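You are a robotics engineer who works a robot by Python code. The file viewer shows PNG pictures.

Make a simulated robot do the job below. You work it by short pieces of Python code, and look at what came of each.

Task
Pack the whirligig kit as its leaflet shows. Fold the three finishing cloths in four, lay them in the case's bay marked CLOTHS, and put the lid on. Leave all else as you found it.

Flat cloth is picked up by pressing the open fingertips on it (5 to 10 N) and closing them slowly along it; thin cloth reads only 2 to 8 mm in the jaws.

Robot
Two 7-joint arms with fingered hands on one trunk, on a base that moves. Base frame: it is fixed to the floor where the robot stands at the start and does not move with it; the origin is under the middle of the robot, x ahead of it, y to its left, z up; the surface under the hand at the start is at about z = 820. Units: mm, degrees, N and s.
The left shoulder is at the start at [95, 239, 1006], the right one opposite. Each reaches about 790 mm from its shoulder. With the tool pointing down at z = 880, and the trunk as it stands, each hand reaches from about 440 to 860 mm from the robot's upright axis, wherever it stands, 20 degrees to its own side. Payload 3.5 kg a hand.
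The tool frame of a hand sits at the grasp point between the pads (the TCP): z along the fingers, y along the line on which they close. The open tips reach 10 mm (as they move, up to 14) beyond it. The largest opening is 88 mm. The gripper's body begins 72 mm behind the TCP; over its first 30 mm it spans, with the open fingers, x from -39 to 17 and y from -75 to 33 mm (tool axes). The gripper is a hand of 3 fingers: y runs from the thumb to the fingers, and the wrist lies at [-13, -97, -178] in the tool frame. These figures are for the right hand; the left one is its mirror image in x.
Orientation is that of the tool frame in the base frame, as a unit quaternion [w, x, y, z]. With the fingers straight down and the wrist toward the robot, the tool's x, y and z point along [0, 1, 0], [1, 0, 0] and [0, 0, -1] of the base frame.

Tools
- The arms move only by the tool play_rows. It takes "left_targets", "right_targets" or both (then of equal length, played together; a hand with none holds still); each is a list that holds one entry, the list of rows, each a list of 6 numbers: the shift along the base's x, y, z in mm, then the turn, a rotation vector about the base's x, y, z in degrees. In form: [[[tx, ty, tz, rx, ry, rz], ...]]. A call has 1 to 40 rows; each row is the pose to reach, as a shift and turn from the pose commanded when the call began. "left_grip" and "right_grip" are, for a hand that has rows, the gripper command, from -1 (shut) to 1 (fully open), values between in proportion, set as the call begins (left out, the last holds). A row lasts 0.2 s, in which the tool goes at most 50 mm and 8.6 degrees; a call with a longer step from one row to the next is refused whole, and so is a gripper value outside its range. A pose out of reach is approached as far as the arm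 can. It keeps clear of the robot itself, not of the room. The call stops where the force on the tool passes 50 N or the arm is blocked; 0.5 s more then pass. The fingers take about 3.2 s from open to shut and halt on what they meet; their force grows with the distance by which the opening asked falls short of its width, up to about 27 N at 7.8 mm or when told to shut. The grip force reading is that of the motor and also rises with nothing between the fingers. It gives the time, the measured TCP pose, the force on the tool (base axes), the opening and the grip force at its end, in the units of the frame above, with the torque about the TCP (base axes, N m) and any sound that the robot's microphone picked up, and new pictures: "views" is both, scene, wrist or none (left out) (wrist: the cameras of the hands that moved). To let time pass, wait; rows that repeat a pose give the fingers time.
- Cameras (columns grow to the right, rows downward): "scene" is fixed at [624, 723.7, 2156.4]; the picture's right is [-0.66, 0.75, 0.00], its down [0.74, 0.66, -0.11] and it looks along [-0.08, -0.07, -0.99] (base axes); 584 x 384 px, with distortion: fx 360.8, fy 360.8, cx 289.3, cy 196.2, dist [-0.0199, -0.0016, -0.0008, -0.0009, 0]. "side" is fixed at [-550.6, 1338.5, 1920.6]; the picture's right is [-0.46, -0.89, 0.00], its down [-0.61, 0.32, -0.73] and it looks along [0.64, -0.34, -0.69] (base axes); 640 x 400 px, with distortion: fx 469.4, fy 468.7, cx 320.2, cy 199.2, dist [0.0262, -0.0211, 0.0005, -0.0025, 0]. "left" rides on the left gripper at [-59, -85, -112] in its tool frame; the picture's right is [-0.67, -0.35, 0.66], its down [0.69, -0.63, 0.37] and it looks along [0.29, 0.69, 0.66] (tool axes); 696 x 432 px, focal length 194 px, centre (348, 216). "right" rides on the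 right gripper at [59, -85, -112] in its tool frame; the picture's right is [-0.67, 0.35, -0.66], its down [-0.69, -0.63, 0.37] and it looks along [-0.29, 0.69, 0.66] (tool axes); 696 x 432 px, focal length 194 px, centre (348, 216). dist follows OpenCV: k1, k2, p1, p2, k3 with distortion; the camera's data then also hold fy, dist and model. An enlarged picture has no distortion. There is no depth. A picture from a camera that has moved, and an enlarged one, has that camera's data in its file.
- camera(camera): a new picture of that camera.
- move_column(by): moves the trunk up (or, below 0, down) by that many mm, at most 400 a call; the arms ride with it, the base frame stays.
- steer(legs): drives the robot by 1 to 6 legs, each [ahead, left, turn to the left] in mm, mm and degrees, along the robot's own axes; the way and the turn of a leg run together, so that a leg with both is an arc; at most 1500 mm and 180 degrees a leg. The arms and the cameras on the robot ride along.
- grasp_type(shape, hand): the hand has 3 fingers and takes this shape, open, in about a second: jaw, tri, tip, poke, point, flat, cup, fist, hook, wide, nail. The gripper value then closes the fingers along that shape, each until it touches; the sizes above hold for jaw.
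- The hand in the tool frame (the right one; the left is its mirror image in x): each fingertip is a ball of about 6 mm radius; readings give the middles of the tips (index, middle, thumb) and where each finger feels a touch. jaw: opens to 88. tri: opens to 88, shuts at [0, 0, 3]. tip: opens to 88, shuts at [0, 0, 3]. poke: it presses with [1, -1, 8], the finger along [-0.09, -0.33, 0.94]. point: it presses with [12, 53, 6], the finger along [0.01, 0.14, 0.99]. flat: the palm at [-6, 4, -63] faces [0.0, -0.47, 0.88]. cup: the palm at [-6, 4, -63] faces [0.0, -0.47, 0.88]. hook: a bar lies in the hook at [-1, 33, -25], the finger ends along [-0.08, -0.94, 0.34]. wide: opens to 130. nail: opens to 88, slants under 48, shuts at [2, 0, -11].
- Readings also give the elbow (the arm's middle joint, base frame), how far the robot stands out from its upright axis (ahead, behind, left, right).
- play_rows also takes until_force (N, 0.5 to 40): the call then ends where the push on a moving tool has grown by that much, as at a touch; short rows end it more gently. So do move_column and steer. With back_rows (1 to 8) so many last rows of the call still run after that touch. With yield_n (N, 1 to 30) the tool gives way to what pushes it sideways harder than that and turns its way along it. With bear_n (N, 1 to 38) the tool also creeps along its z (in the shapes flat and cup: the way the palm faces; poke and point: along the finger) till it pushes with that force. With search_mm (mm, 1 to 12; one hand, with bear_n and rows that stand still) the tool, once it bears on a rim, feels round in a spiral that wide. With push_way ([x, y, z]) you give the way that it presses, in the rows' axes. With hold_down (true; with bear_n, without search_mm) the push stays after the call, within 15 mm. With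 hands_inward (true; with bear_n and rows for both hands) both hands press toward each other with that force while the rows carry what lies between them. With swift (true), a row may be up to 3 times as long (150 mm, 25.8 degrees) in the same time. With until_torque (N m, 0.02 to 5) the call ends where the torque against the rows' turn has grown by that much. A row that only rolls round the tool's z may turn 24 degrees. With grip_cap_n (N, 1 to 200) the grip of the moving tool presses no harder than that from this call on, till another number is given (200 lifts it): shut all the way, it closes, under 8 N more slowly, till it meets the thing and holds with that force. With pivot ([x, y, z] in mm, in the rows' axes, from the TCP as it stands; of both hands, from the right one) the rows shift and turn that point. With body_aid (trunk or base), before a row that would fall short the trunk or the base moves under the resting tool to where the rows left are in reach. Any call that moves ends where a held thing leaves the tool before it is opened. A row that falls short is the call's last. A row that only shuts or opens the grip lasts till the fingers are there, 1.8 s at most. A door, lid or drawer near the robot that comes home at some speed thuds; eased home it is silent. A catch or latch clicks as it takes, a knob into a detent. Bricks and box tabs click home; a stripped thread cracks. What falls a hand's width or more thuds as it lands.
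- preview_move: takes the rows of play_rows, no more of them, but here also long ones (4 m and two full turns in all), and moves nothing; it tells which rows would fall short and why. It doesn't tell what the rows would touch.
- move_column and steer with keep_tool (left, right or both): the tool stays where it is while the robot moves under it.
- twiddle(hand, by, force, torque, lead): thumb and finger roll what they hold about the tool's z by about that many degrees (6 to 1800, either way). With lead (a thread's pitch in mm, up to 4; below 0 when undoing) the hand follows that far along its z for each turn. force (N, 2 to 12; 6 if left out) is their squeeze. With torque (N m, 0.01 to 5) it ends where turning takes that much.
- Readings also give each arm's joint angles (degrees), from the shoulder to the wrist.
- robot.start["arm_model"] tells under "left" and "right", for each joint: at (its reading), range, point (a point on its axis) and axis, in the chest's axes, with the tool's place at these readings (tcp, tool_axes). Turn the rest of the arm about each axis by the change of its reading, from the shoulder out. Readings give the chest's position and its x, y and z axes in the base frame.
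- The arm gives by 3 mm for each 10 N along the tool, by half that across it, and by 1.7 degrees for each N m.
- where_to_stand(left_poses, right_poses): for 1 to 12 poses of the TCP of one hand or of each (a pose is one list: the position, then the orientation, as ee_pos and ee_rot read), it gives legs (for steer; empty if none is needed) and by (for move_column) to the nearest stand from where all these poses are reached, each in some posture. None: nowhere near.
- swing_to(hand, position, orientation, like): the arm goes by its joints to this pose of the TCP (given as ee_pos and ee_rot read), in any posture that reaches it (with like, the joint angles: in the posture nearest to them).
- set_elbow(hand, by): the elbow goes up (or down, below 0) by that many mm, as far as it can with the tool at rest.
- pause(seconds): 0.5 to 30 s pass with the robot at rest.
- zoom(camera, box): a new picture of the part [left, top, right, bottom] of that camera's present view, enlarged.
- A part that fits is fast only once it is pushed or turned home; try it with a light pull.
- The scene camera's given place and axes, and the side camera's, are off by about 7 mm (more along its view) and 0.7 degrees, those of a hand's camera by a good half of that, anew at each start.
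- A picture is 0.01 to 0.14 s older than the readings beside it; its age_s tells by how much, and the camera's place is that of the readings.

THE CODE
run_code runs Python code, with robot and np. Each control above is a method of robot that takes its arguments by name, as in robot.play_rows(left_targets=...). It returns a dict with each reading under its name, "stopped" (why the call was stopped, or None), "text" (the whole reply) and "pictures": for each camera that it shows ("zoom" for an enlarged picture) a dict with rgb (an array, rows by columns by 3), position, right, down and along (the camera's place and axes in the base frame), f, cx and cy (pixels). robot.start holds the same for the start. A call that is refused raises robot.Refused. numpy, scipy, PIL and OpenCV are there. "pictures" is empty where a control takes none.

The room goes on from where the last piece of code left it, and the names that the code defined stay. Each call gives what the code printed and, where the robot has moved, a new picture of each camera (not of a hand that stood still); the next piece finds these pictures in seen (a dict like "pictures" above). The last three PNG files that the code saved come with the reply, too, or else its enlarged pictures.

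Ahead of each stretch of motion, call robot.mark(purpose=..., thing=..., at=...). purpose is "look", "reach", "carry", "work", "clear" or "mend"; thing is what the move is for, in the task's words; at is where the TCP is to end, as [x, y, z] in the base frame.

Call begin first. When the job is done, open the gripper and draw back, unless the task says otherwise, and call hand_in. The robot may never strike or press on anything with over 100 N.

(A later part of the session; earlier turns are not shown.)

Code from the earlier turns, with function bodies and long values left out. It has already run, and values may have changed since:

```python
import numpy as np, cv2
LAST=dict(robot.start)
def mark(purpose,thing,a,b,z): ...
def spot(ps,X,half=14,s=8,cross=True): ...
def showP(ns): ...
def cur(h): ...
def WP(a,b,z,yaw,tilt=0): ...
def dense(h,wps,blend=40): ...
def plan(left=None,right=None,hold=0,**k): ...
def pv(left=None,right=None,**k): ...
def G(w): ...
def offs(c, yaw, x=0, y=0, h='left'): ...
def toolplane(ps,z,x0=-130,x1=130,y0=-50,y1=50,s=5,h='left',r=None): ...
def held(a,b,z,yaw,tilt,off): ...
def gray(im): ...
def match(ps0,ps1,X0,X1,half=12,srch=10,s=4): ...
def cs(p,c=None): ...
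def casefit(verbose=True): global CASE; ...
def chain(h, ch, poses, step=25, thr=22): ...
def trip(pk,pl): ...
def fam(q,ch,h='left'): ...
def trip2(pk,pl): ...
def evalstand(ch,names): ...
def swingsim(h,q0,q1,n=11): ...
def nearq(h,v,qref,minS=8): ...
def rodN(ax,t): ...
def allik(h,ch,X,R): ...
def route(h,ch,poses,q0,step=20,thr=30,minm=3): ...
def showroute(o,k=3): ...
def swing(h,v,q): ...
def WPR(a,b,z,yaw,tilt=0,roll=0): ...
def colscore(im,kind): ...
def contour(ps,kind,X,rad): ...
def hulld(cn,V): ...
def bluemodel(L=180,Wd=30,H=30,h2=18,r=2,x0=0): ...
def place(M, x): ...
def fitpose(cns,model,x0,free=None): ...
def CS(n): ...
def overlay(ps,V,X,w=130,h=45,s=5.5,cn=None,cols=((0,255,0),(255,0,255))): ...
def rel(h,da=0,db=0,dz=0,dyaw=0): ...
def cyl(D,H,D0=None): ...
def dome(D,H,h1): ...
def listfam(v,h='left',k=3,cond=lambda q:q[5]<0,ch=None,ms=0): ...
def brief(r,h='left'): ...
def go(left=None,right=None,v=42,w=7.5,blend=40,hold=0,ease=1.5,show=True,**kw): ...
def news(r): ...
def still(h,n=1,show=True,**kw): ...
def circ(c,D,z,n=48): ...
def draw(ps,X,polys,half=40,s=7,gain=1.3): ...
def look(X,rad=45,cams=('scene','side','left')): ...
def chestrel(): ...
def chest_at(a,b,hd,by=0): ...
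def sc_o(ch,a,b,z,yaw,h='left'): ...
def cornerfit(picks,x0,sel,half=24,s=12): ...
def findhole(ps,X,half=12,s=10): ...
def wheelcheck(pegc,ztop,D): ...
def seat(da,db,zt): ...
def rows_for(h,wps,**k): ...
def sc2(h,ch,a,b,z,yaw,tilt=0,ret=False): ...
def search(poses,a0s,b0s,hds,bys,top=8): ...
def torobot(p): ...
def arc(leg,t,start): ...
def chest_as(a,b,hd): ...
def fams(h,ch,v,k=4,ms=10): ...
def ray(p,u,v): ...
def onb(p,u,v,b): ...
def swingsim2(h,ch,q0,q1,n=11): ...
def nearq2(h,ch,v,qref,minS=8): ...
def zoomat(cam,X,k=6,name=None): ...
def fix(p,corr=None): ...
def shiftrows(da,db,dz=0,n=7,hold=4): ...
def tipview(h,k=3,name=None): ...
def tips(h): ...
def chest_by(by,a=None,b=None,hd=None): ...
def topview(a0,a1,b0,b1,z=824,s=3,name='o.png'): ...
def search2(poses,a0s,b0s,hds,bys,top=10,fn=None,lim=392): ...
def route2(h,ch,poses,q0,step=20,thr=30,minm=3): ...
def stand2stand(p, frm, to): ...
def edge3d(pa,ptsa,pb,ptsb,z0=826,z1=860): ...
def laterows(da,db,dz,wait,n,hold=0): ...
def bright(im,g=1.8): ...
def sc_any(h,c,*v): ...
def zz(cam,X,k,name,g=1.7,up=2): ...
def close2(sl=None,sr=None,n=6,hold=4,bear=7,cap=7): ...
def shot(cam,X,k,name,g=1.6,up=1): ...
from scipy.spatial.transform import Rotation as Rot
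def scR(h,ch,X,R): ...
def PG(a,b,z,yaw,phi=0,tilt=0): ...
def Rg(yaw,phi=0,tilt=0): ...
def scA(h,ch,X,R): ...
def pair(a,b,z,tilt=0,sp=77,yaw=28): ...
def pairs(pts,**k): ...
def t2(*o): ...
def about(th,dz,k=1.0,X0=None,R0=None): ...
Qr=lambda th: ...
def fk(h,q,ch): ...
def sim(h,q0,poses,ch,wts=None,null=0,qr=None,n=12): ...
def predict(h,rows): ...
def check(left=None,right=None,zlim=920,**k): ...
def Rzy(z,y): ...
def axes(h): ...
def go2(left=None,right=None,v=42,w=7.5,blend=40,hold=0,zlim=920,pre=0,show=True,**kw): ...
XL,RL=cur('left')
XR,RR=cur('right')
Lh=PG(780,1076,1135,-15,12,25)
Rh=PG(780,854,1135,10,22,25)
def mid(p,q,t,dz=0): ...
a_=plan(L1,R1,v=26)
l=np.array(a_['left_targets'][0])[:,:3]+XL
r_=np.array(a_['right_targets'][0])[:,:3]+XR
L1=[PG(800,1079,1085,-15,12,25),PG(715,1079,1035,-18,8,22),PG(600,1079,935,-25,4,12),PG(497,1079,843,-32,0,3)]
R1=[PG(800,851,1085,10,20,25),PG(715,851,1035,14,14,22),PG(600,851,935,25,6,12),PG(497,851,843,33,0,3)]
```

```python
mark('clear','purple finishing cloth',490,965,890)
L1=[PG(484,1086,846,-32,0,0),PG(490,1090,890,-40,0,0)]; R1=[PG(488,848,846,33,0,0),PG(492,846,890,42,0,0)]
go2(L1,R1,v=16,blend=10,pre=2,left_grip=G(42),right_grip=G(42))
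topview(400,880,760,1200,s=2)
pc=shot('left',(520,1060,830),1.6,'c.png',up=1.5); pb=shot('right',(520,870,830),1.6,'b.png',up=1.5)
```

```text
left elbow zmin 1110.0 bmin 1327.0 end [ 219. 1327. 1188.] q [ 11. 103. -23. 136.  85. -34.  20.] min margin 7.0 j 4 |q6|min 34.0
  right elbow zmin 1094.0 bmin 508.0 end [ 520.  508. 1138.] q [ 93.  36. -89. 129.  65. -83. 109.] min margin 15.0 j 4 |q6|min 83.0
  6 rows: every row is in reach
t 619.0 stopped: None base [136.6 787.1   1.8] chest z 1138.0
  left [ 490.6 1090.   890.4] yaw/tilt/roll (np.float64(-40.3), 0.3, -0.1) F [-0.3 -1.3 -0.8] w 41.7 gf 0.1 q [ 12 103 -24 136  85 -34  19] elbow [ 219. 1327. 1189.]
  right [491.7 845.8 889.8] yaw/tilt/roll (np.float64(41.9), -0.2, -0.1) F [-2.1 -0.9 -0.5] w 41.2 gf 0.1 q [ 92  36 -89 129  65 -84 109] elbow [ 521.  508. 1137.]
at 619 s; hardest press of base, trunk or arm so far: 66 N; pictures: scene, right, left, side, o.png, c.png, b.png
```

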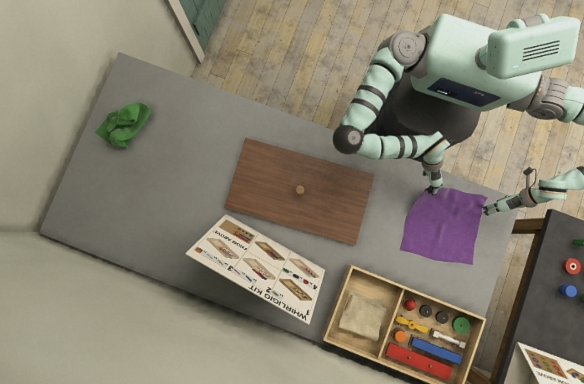

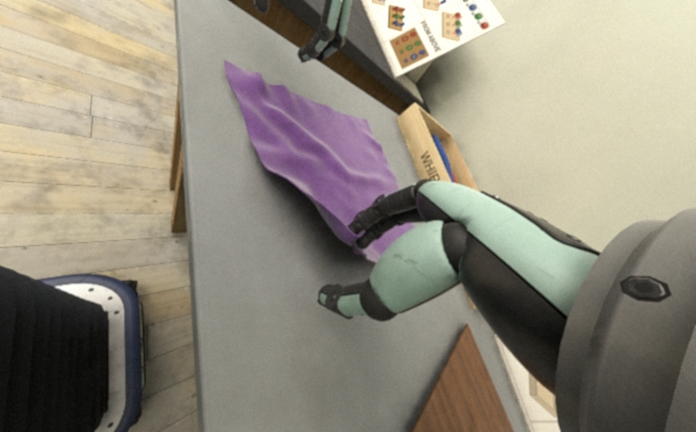

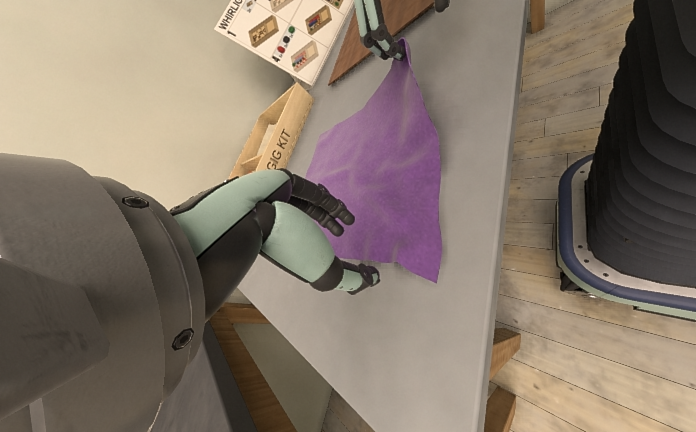

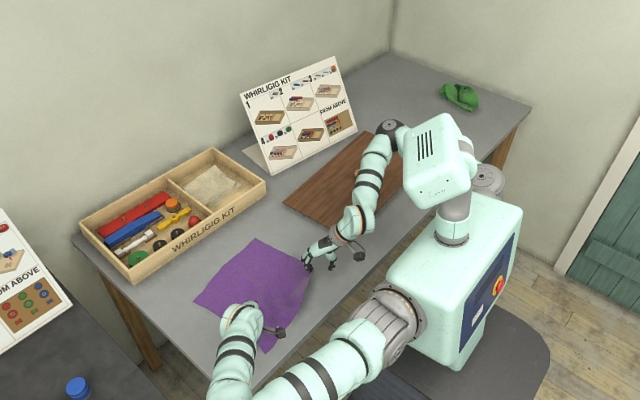

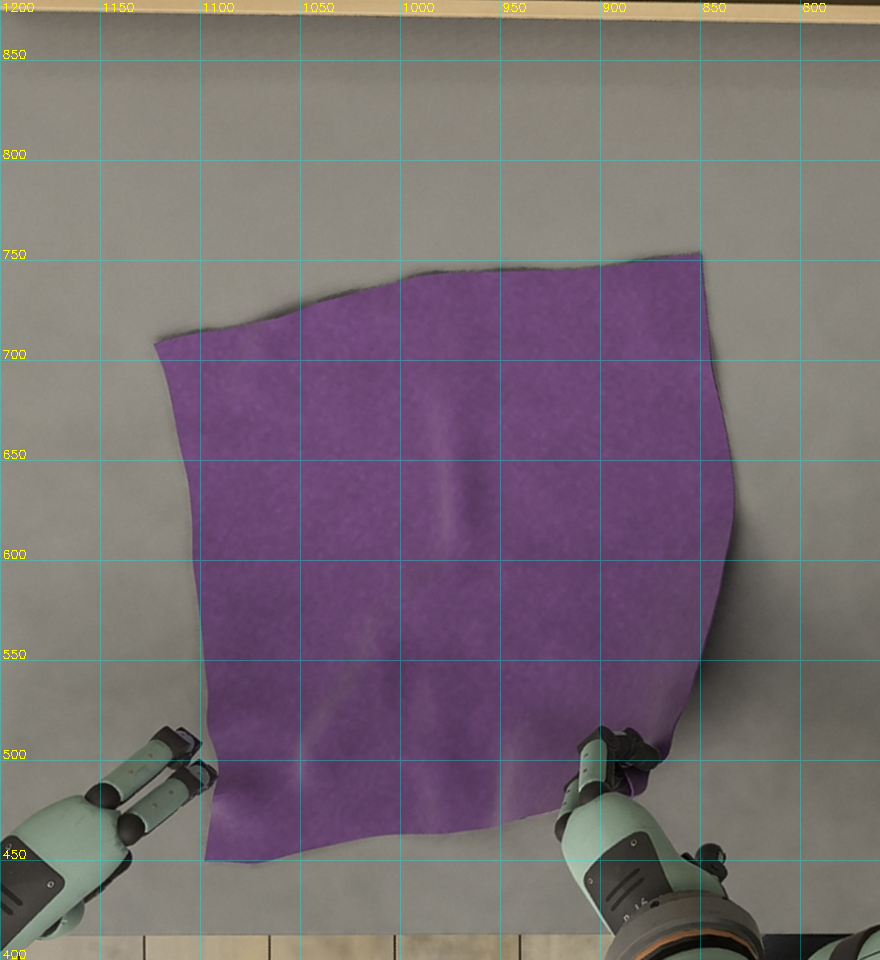

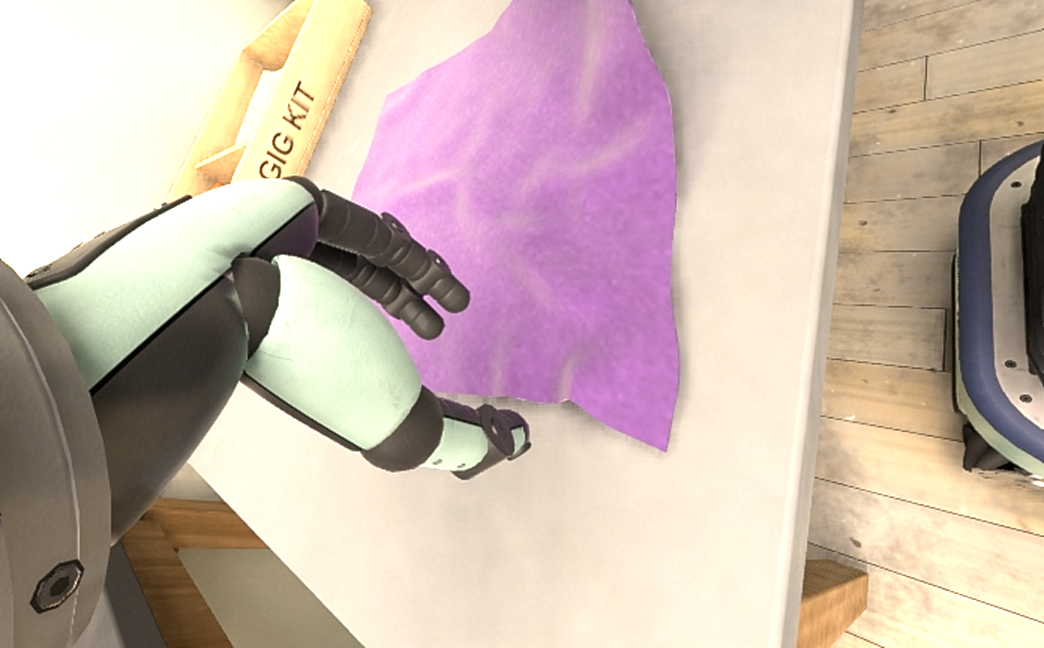

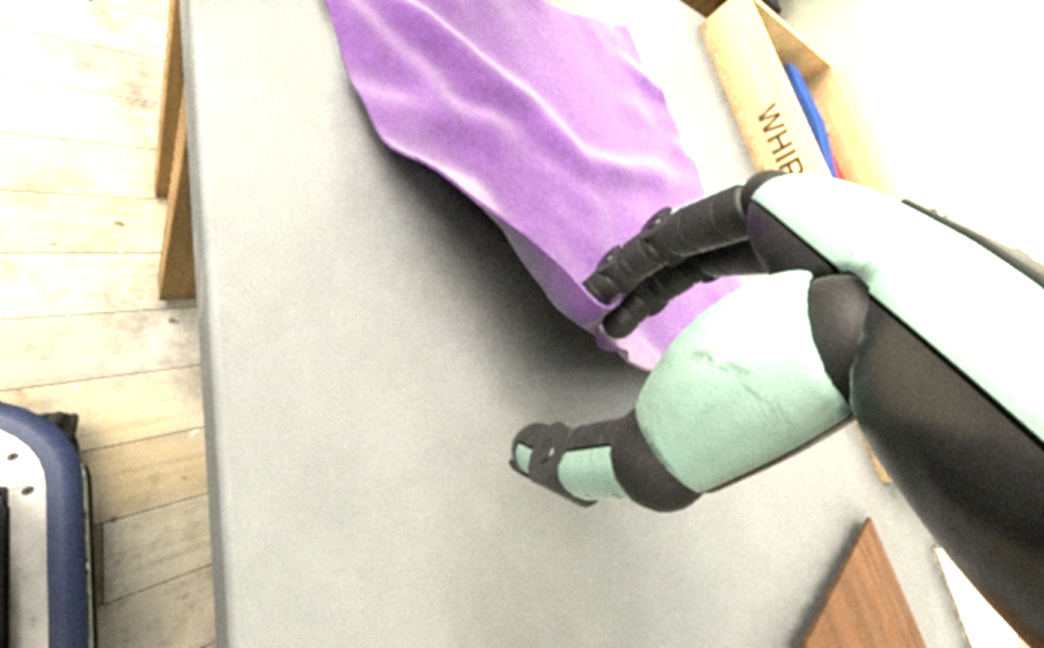

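```python
mark('reach','purple finishing cloth',721,986,831)
L1=[WP(700,995,875,-82),WP(721,986,860,-85),WP(721,986,832,-85)]
R1=[WP(480,830,868,48),WP(470,822,850,52)]
if go2(L1,R1,v=36,blend=15):
    r=still('left',3,bear_n=6,hold_down=True)
    mark('clear','purple finishing cloth',440,785,845)
    go2(None,[WP(440,786,843,58)],v=14)
    topview(400,880,740,1180,s=2)
    pb=shot('right',(480,830,830),2,'b.png',up=1.5)
```

```text
left elbow zmin 1027.0 bmin 1165.0 end [ 448. 1165. 1027.] q [ 63.  40. -43.  60. 122. -88. -42.] min margin 9.0 j 4 |q6|min 36.0
  right elbow zmin 1105.0 bmin 475.0 end [ 510.  475. 1105.] q [ 85.  40. -93. 132.  53. -75.  97.] min margin 12.0 j 4 |q6|min 75.0
  10 rows: every row is in reach
t 622.0 stopped: None base [136.6 787.1   1.8] chest z 1138.0
  left [721.1 985.9 831.4] yaw/tilt/roll (np.float64(-84.9), -0.3, 0.3) F [-0.1 -2.  -0.4] w 41.7 gf 0.1 q [ 63  41 -43  61 122 -88 -42] elbow [ 447. 1167. 1027.]
  right [470.3 822.3 849.9] yaw/tilt/roll (np.float64(51.8), 0.0, -0.1) F [-0.1  0.7  3. ] w 41.2 gf 0.0 q [ 85  39 -92 132  53 -76  97] elbow [ 510.  476. 1104.]
t 623.1 stopped: None base [136.6 787.1   1.8] chest z 1138.1
  left [721.2 985.8 830.9] yaw/tilt/roll (np.float64(-84.9), 0.1, 0.3) F [-1.2 -1.6  6.7] w 41.7 gf 0.0 q [ 63  40 -43  60 122 -88 -43] elbow [ 447. 1166. 1026.]
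  >> {'left_still pressing with': 6, 'hardest press of base, trunk or arm so far': '66 N'}
  right elbow zmin 1100.0 bmin 437.0 end [ 496.  437. 1100.] q [ 82.  46. -96. 140.  47. -71.  92.] min margin 4.0 j 4 |q6|min 71.0
  5 rows: every row is in reach
t 624.5 stopped: None base [136.7 787.1   1.8] chest z 1139.2
  right [440.4 785.7 843.1] yaw/tilt/roll (np.float64(58.5), 0.6, 0.2) F [-0.6 -1.4 -0.3] w 41.4 gf 0.1 q [ 82  46 -96 140  46 -70  91] elbow [ 495.  436. 1102.]
  >> {'left_still pressing with': 6}
at 624 s; hardest press of base, trunk or arm so far: 66 N; pictures: scene, right, left, side, o.png, b.png
```

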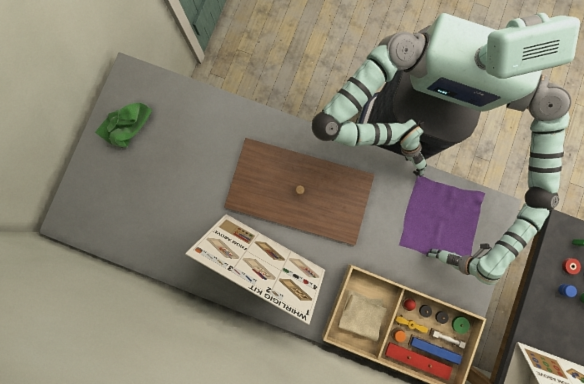

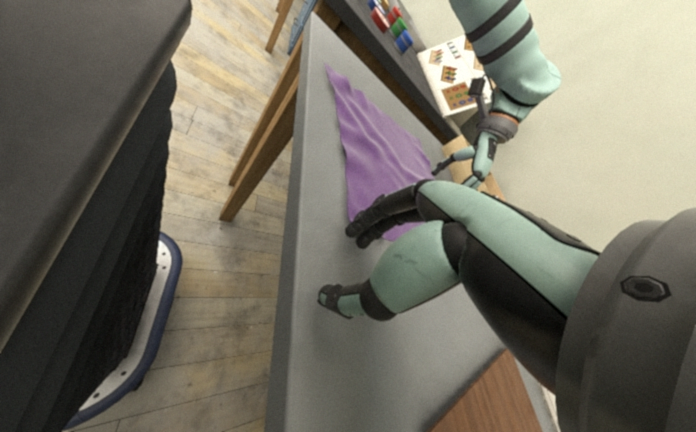

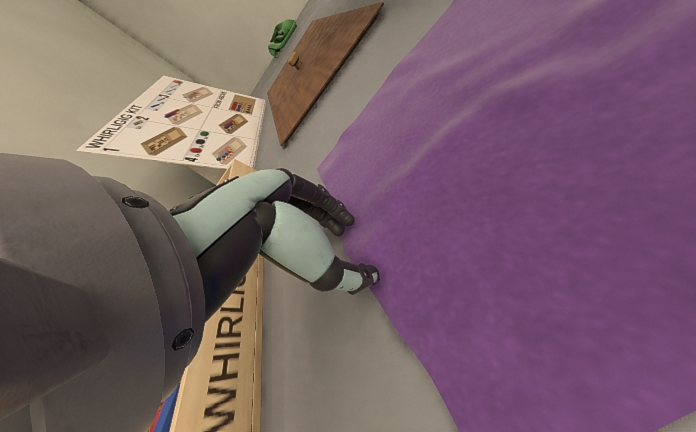

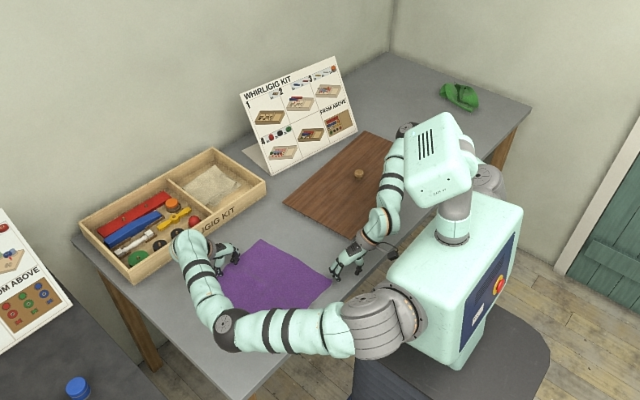

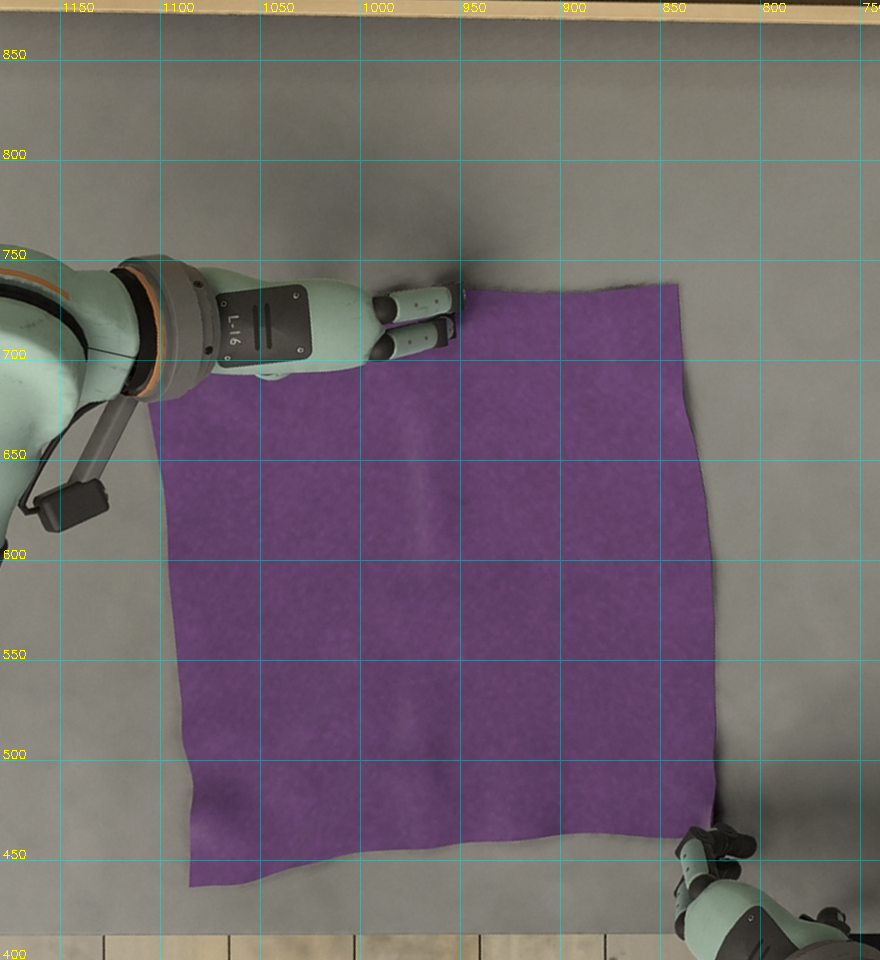

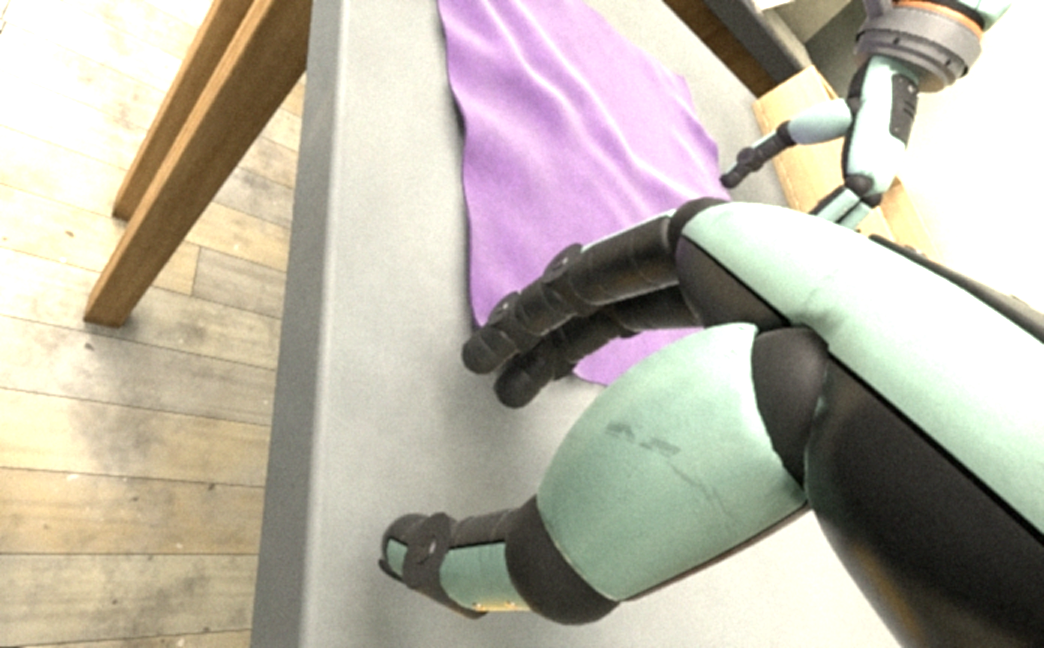

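```python
mark('reach','purple finishing cloth',594,964,833)
L1=[WP(720,985,848,-85),WP(710,976,848,-84),WP(709,976,833,-84)]
R1=[WP(440,790,872,62),WP(479,952,866,94),WP(479,952,833,94)]
if go2(L1,R1,v=36,blend=15,left_grip=G(44),right_grip=G(44)):
    topview(400,880,740,1180,s=2); print(tips('left'),tips('right'))
    pc=shot('left',(709,976,825),2,'c.png',up=1.3);pb=shot('right',(479,952,825),1.3,'b.png',up=1.3)
```

```text
left elbow zmin 1024.0 bmin 1165.0 end [ 441. 1173. 1024.] q [ 61.  42. -44.  66. 120. -86. -39.] min margin 41.0 j 5 |q6|min 86.0
  right elbow zmin 1107.0 bmin 436.0 end [ 521.  603. 1148.] q [ 100.   18. -101.   98.   84.  -30.   24.] min margin 4.0 j 4 |q6|min 30.0
  8 rows: every row is in reach
t 626.5 stopped: None base [136.6 787.1   1.8] chest z 1137.6
  left [708.7 976.1 830.6] yaw/tilt/roll (np.float64(-84.4), 0.1, -0.1) F [ 1.9 -1.5  2.5] w 43.7 gf 0.1 q [ 61  42 -44  66 120 -86 -39] elbow [ 440. 1174. 1022.]
  right [479.4 952.8 833.3] yaw/tilt/roll (np.float64(94.0), -0.6, 0.0) F [-0.3  0.1  0.1] w 43.4 gf 0.1 q [ 100   18 -100   98   84  -32   25] elbow [ 521.  604. 1146.]
[[ 706.2  947.4  826.9]
 [ 720.9  949.2  828.2]
 [ 705.2 1004.2  829.2]] [[472.9 979.2 829.9]
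 [485.7 981.1 830. ]
 [481.  923.7 831.7]]
at 627 s; hardest press of base, trunk or arm so far: 66 N; pictures: scene, right, left, side, o.png, c.png, b.png
```

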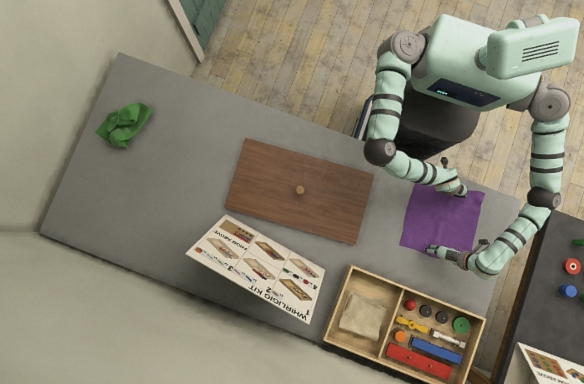

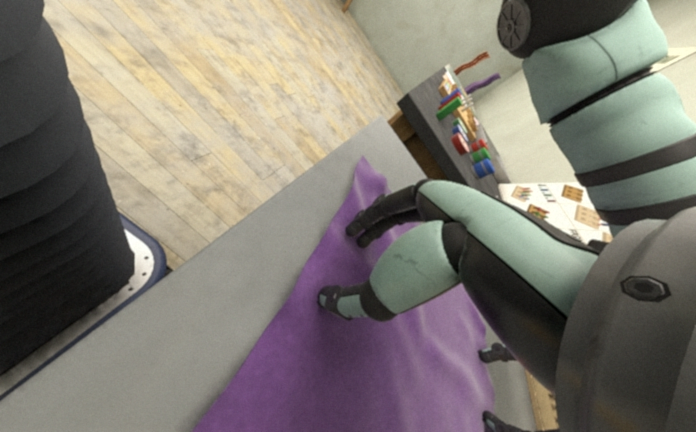

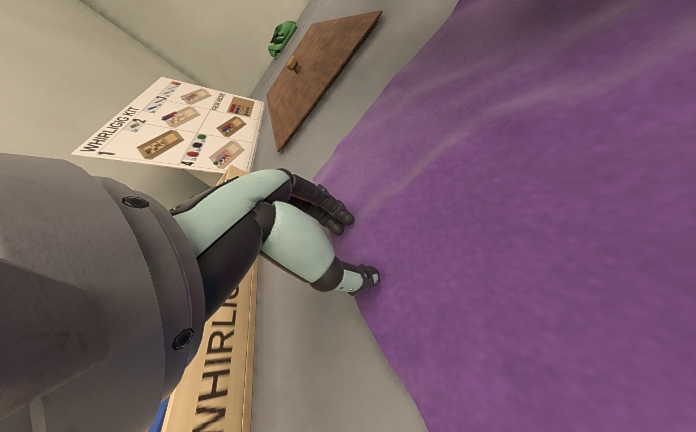

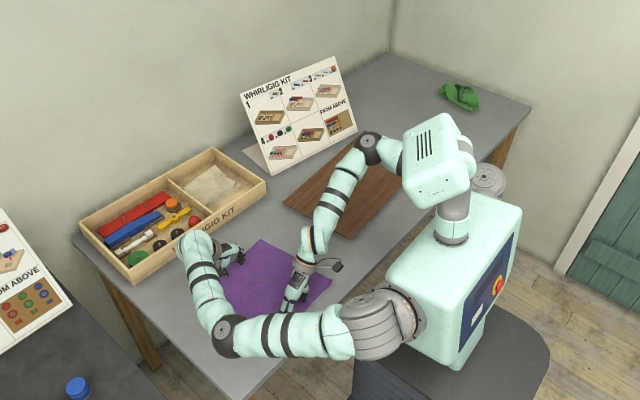

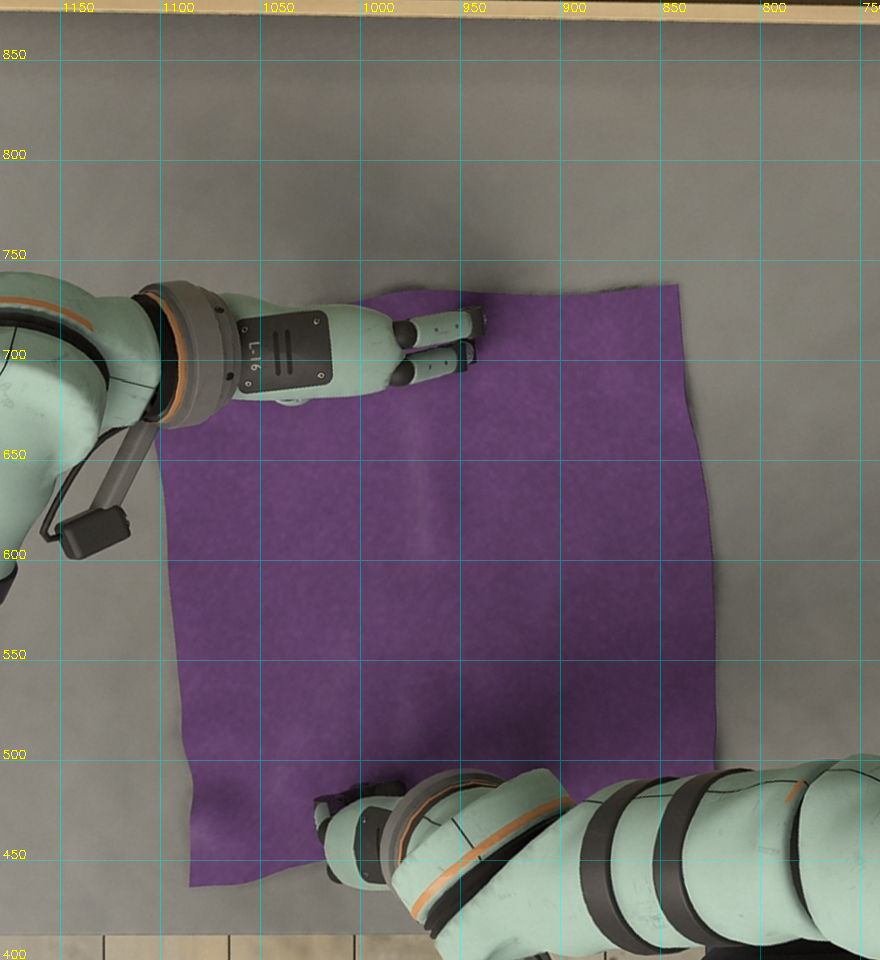

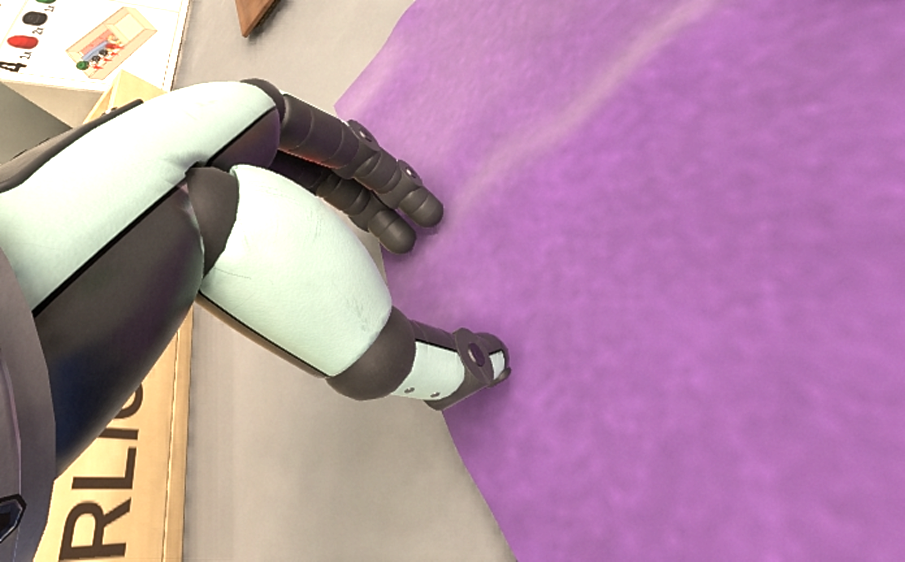

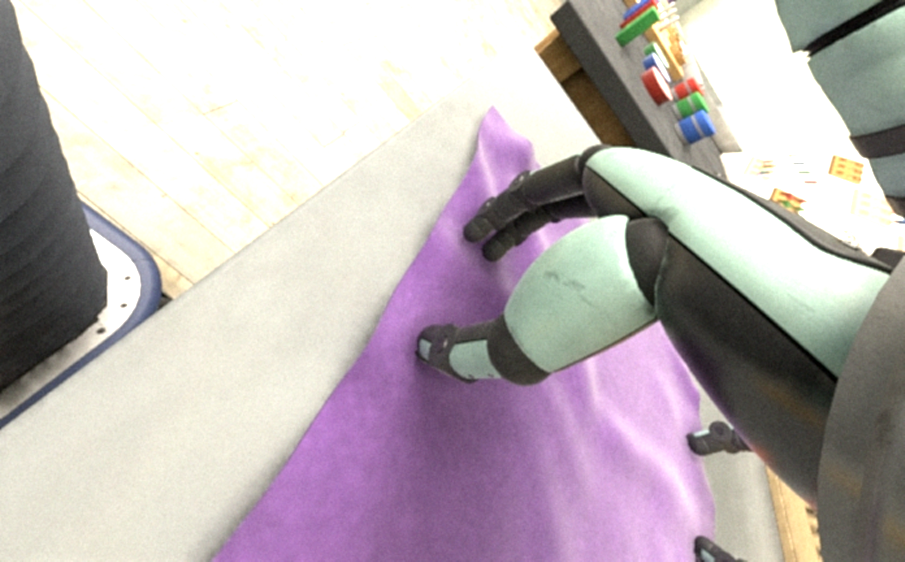

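```python
mark('work','purple finishing cloth',594,964,830)
still(['left','right'],3,bear_n=7,show=False)
close2((0,0),(0,0),n=7,hold=4)
sp=np.linalg.norm(cur('left')[0]-cur('right')[0]); print('spacing',sp)
def f1(am,b,z,ang=0,s=None):
    s=sp if s is None else s; d=np.array([np.cos(np.radians(ang)),np.sin(np.radians(ang))])*s/2
    return WP(am+d[0],b+d[1],z,-90+ang),WP(am-d[0],b-d[1],z,88+ang)
P_=[f1(594,950,900,4.5,sp-1),f1(596,835,975,0,sp-1)]
L1=[p[0] for p in P_]; R1=[p[1] for p in P_]
check(L1,R1,v=24)
```

```text
>> {'hardest press of base, trunk or arm so far': '66 N'}
t 632.3 stopped: None base [136.6 787.1   1.8] chest z 1137.7
  left [708.5 976.7 831.6] yaw/tilt/roll (np.float64(-84.4), -0.1, -0.2) F [-0.5 -0.9  8. ] w 0.0 gf 6.7 q [ 61  42 -43  66 120 -86 -39] elbow [ 441. 1174. 1022.]
  right [479.3 952.9 831.3] yaw/tilt/roll (np.float64(93.9), -0.6, -0.2) F [ 0.9 -0.5  7.5] w 0.0 gf 6.9 q [ 100   18 -100   98   84  -32   25] elbow [ 521.  604. 1143.]
  >> {'hardest press of base, trunk or arm so far': '66 N'}
left tips [[-5.1, 0.9, 3.3], [9.4, 3.2, 3.8], [-0.9, -10.9, 3.8]]
right tips [[5.1, 1.6, 1.9], [-9.2, -1.0, 3.7], [-0.9, -12.5, 2.9]]
spacing 230.45665536061225
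  left elbow zmin 1024.0 bmin 1099.0 end [ 495. 1099. 1098.] q [ 82.  33. -48.  66. 126. -93. -19.] min margin 38.0 j 5 |q6|min 86.0
  right elbow zmin 1145.0 bmin 468.0 end [ 492.  468. 1256.] q [113.  50. -95. 126. 100. -37.  25.] min margin 18.0 j 4 |q6|min 32.0
  11 rows: every row is in reach
at 632 s; hardest press of base, trunk or arm so far: 66 N; pictures: scene, right, left, side
```

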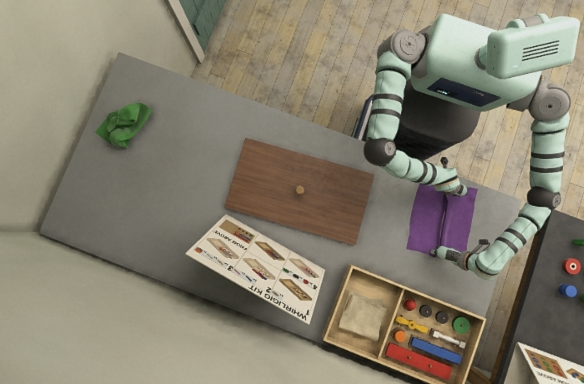

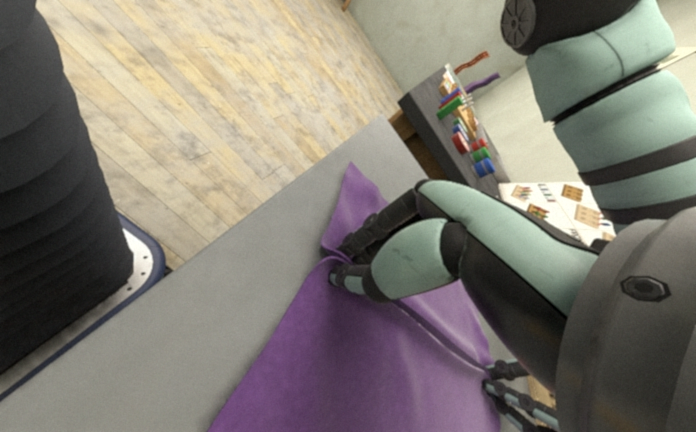

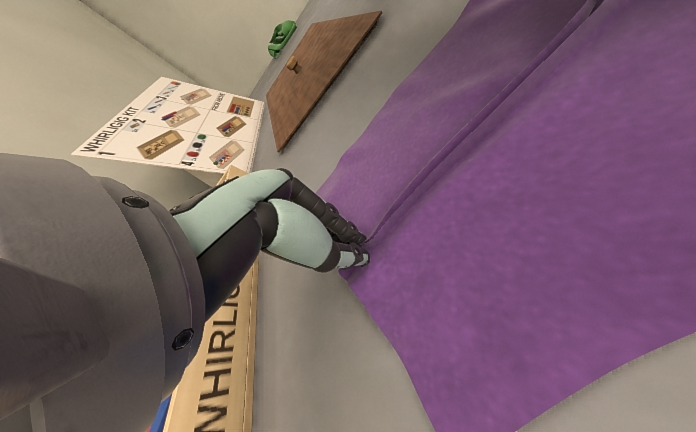

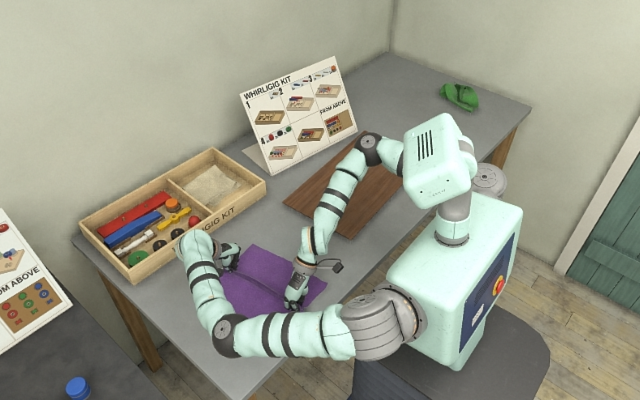

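```python
P_=[f1(594,958,900,5,sp-1),f1(595,930,962,3,sp-1),f1(600,815,978,0,sp-1)]
go2([p[0] for p in P_],[p[1] for p in P_],v=24,hold=1)
print(LAST['left_fingertips'],LAST['right_fingertips'])
ps=shot('scene',(600,815,910),4,'s.png',up=1.8);pc=shot('left',(600,815,890),1.2,'c.png',up=1.5);pb=shot('right',(560,815,890),1.3,'b.png',up=1.5)
```

```text
left elbow zmin 1024.0 bmin 1081.0 end [ 500. 1081. 1103.] q [ 84.  30. -49.  63. 125. -93. -19.] min margin 35.0 j 5 |q6|min 86.0
  right elbow zmin 1145.0 bmin 445.0 end [ 484.  445. 1254.] q [112.  54. -95. 127. 103. -38.  21.] min margin 17.0 j 4 |q6|min 32.0
  13 rows: every row is in reach
t 635.4 stopped: None base [136.6 787.1   1.8] chest z 1138.1
  left [715.3 814.1 974.9] yaw/tilt/roll (np.float64(-89.5), -0.1, -0.1) F [-0.8 -1.3 -2. ] w 0.0 gf 7.0 q [ 83  29 -48  63 124 -93 -19] elbow [ 500. 1082. 1099.]
  right [486.  813.9 975.4] yaw/tilt/roll (np.float64(88.4), 0.4, 0.2) F [ 0.1 -0.5  0.9] w 0.0 gf 7.2 q [111  54 -95 128 102 -37  21] elbow [ 485.  445. 1253.]
[[-5.1, 0.9, 3.3], [9.4, 3.2, 3.8], [0.4, -11.3, 3.6]] [[4.4, 1.3, 3.0], [-9.1, 0.7, 3.6], [-0.9, -12.5, 2.9]]
at 636 s; hardest press of base, trunk or arm so far: 66 N; pictures: scene, right, left, side, s.png, c.png, b.png
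```

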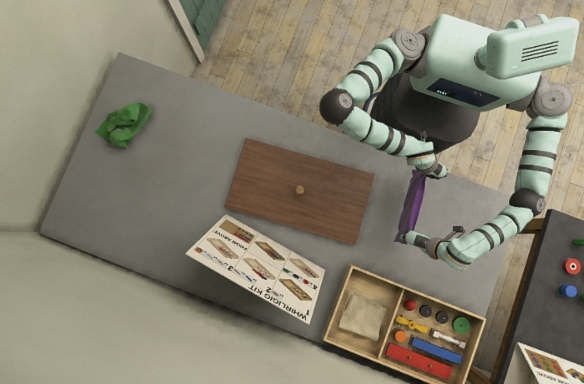

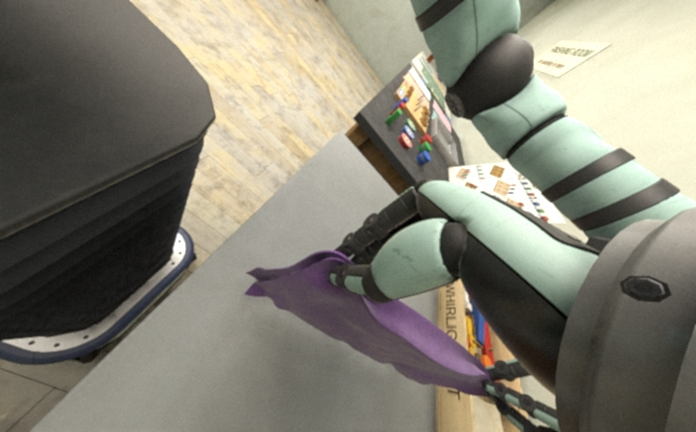

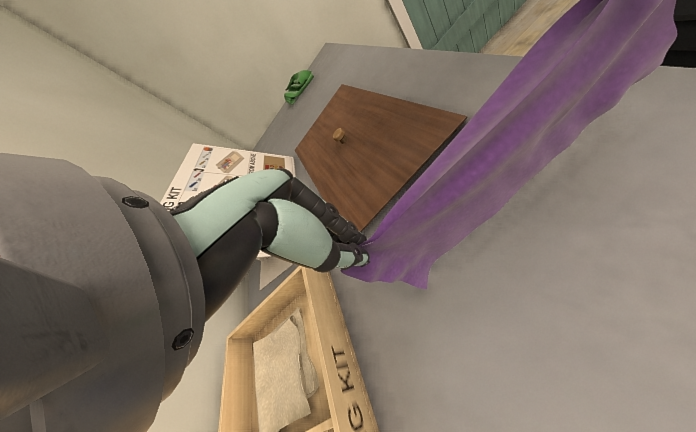

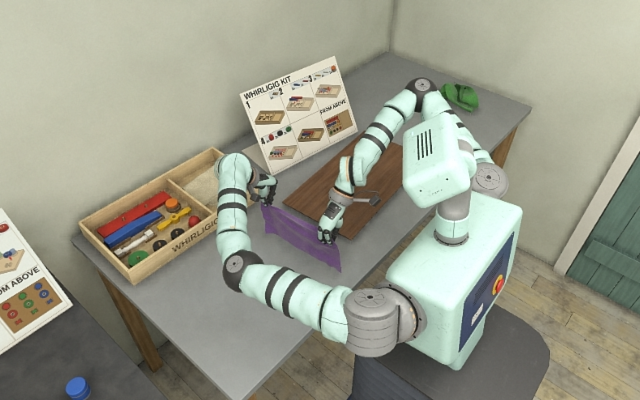

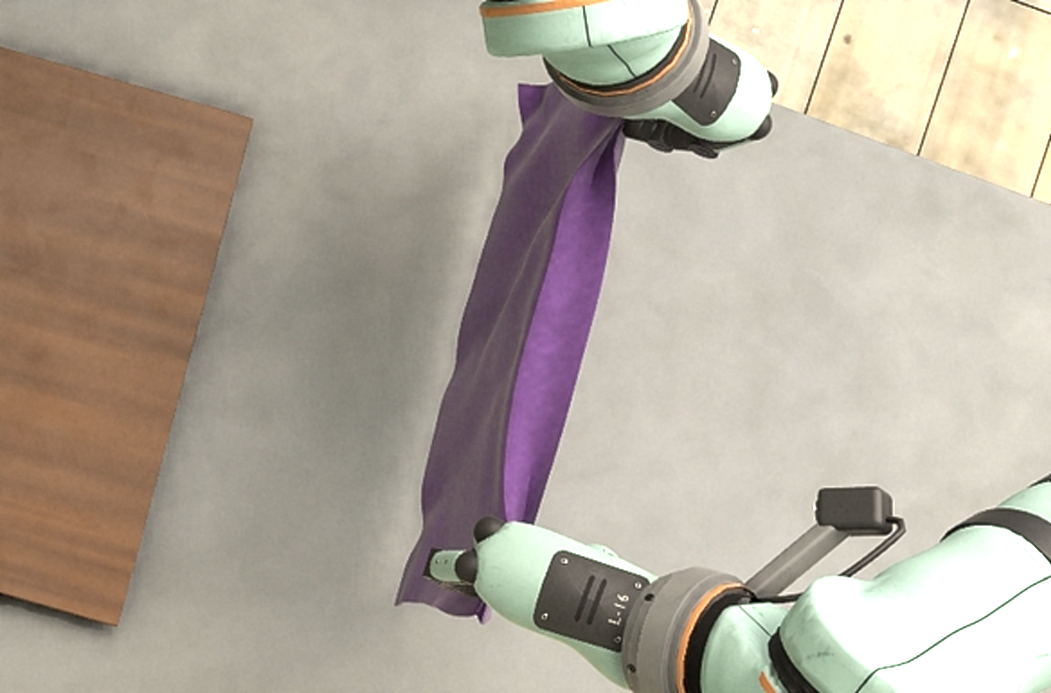

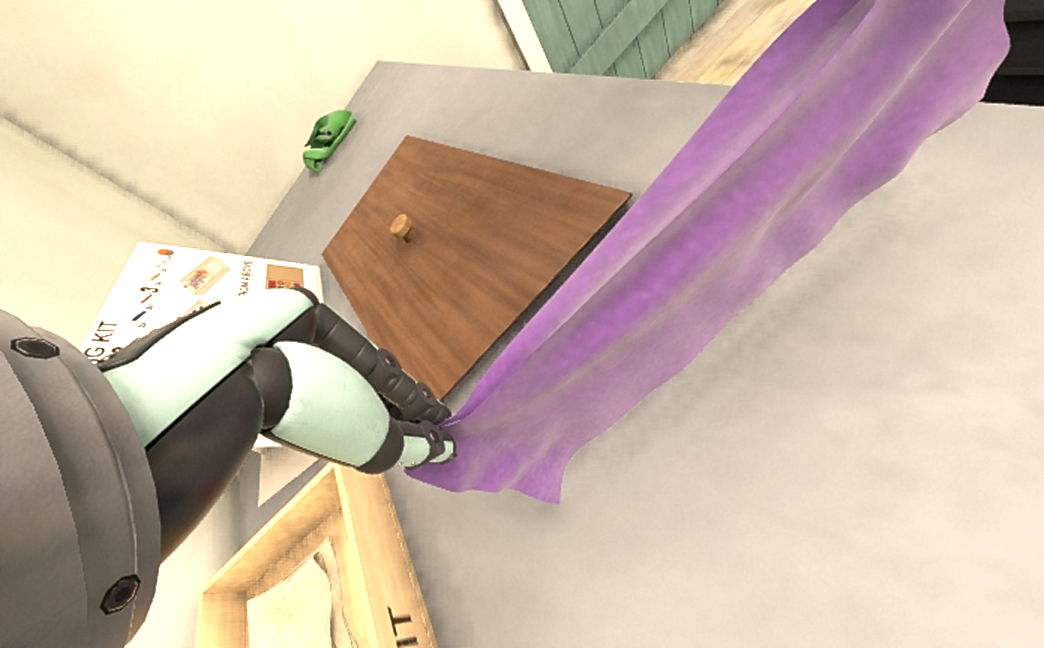

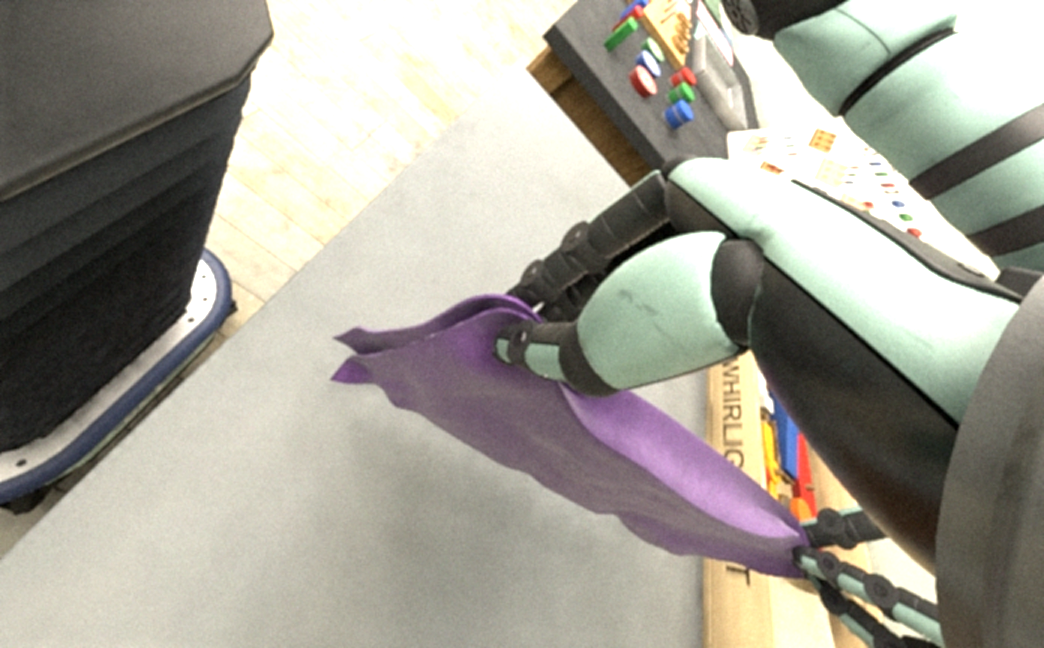

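```python
def f1t(am,b,z,t,s=None):
    s=sp if s is None else s
    return WP(am+s/2,b,z,-90,t),WP(am-s/2,b,z,86,-t)
P_=[f1t(600,818,950,16),f1t(600,875,921,18),f1t(600,925,880,18),f1t(600,962,842,16)]
L1=[p[0] for p in P_]; R1=[p[1] for p in P_]
check(L1,R1,v=16,blend=20)
```

```text
left elbow zmin 1005.0 bmin 1083.0 end [ 443. 1155. 1005.] q [ 59.  37. -34.  55. 134. -93. -53.] min margin 30.0 j 5 |q6|min 85.0
  right elbow zmin 1182.0 bmin 448.0 end [ 505.  665. 1182.] q [ 110.    9. -102.   89.  104.  -46.   31.] min margin 17.0 j 4 |q6|min 38.0
  15 rows: every row is in reach
at 636 s; hardest press of base, trunk or arm so far: 66 N; pictures: scene, side
```

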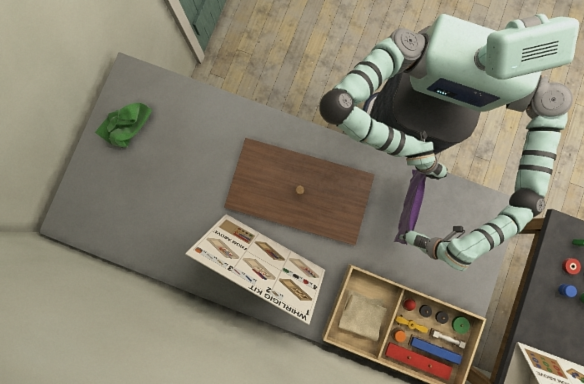

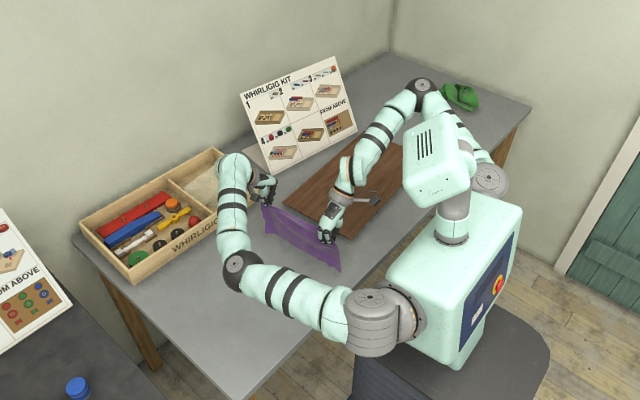

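```python
mark('work','purple finishing cloth',600,962,842)
go2(L1,R1,v=16,blend=20,hold=1)
print(LAST['left_fingertips'],LAST['right_fingertips'])
topview(400,880,700,1140,s=2)
pc=shot('left',(640,920,830),1.3,'c.png',up=1.5);pb=shot('right',(520,920,830),1.3,'b.png',up=1.5)
```

```text
left elbow zmin 1005.0 bmin 1083.0 end [ 443. 1155. 1005.] q [ 59.  37. -34.  55. 134. -93. -53.] min margin 30.0 j 5 |q6|min 85.0
  right elbow zmin 1182.0 bmin 448.0 end [ 505.  665. 1182.] q [ 110.    9. -102.   89.  104.  -46.   31.] min margin 17.0 j 4 |q6|min 38.0
  15 rows: every row is in reach
t 639.9 stopped: None base [136.6 787.1   1.8] chest z 1138.8
  left [715.3 962.9 841.6] yaw/tilt/roll (np.float64(-90.2), 15.9, 0.1) F [-0.8 -1.7 -1.3] w 0.0 gf 7.0 q [ 59  36 -33  54 133 -94 -53] elbow [ 442. 1153. 1005.]
  right [484.1 962.8 841.2] yaw/tilt/roll (np.float64(86.0), -16.2, 0.2) F [-0.5 -1.2  1.3] w 0.0 gf 6.7 q [ 110    9 -102   88  105  -46   30] elbow [ 504.  666. 1182.]
[[-5.1, 0.9, 3.3], [9.4, 3.2, 3.8], [0.4, -11.3, 3.6]] [[4.4, 1.3, 3.0], [-9.1, 0.7, 3.6], [-0.9, -12.5, 2.9]]
at 640 s; hardest press of base, trunk or arm so far: 66 N; pictures: scene, right, left, side, o.png, c.png, b.png
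```

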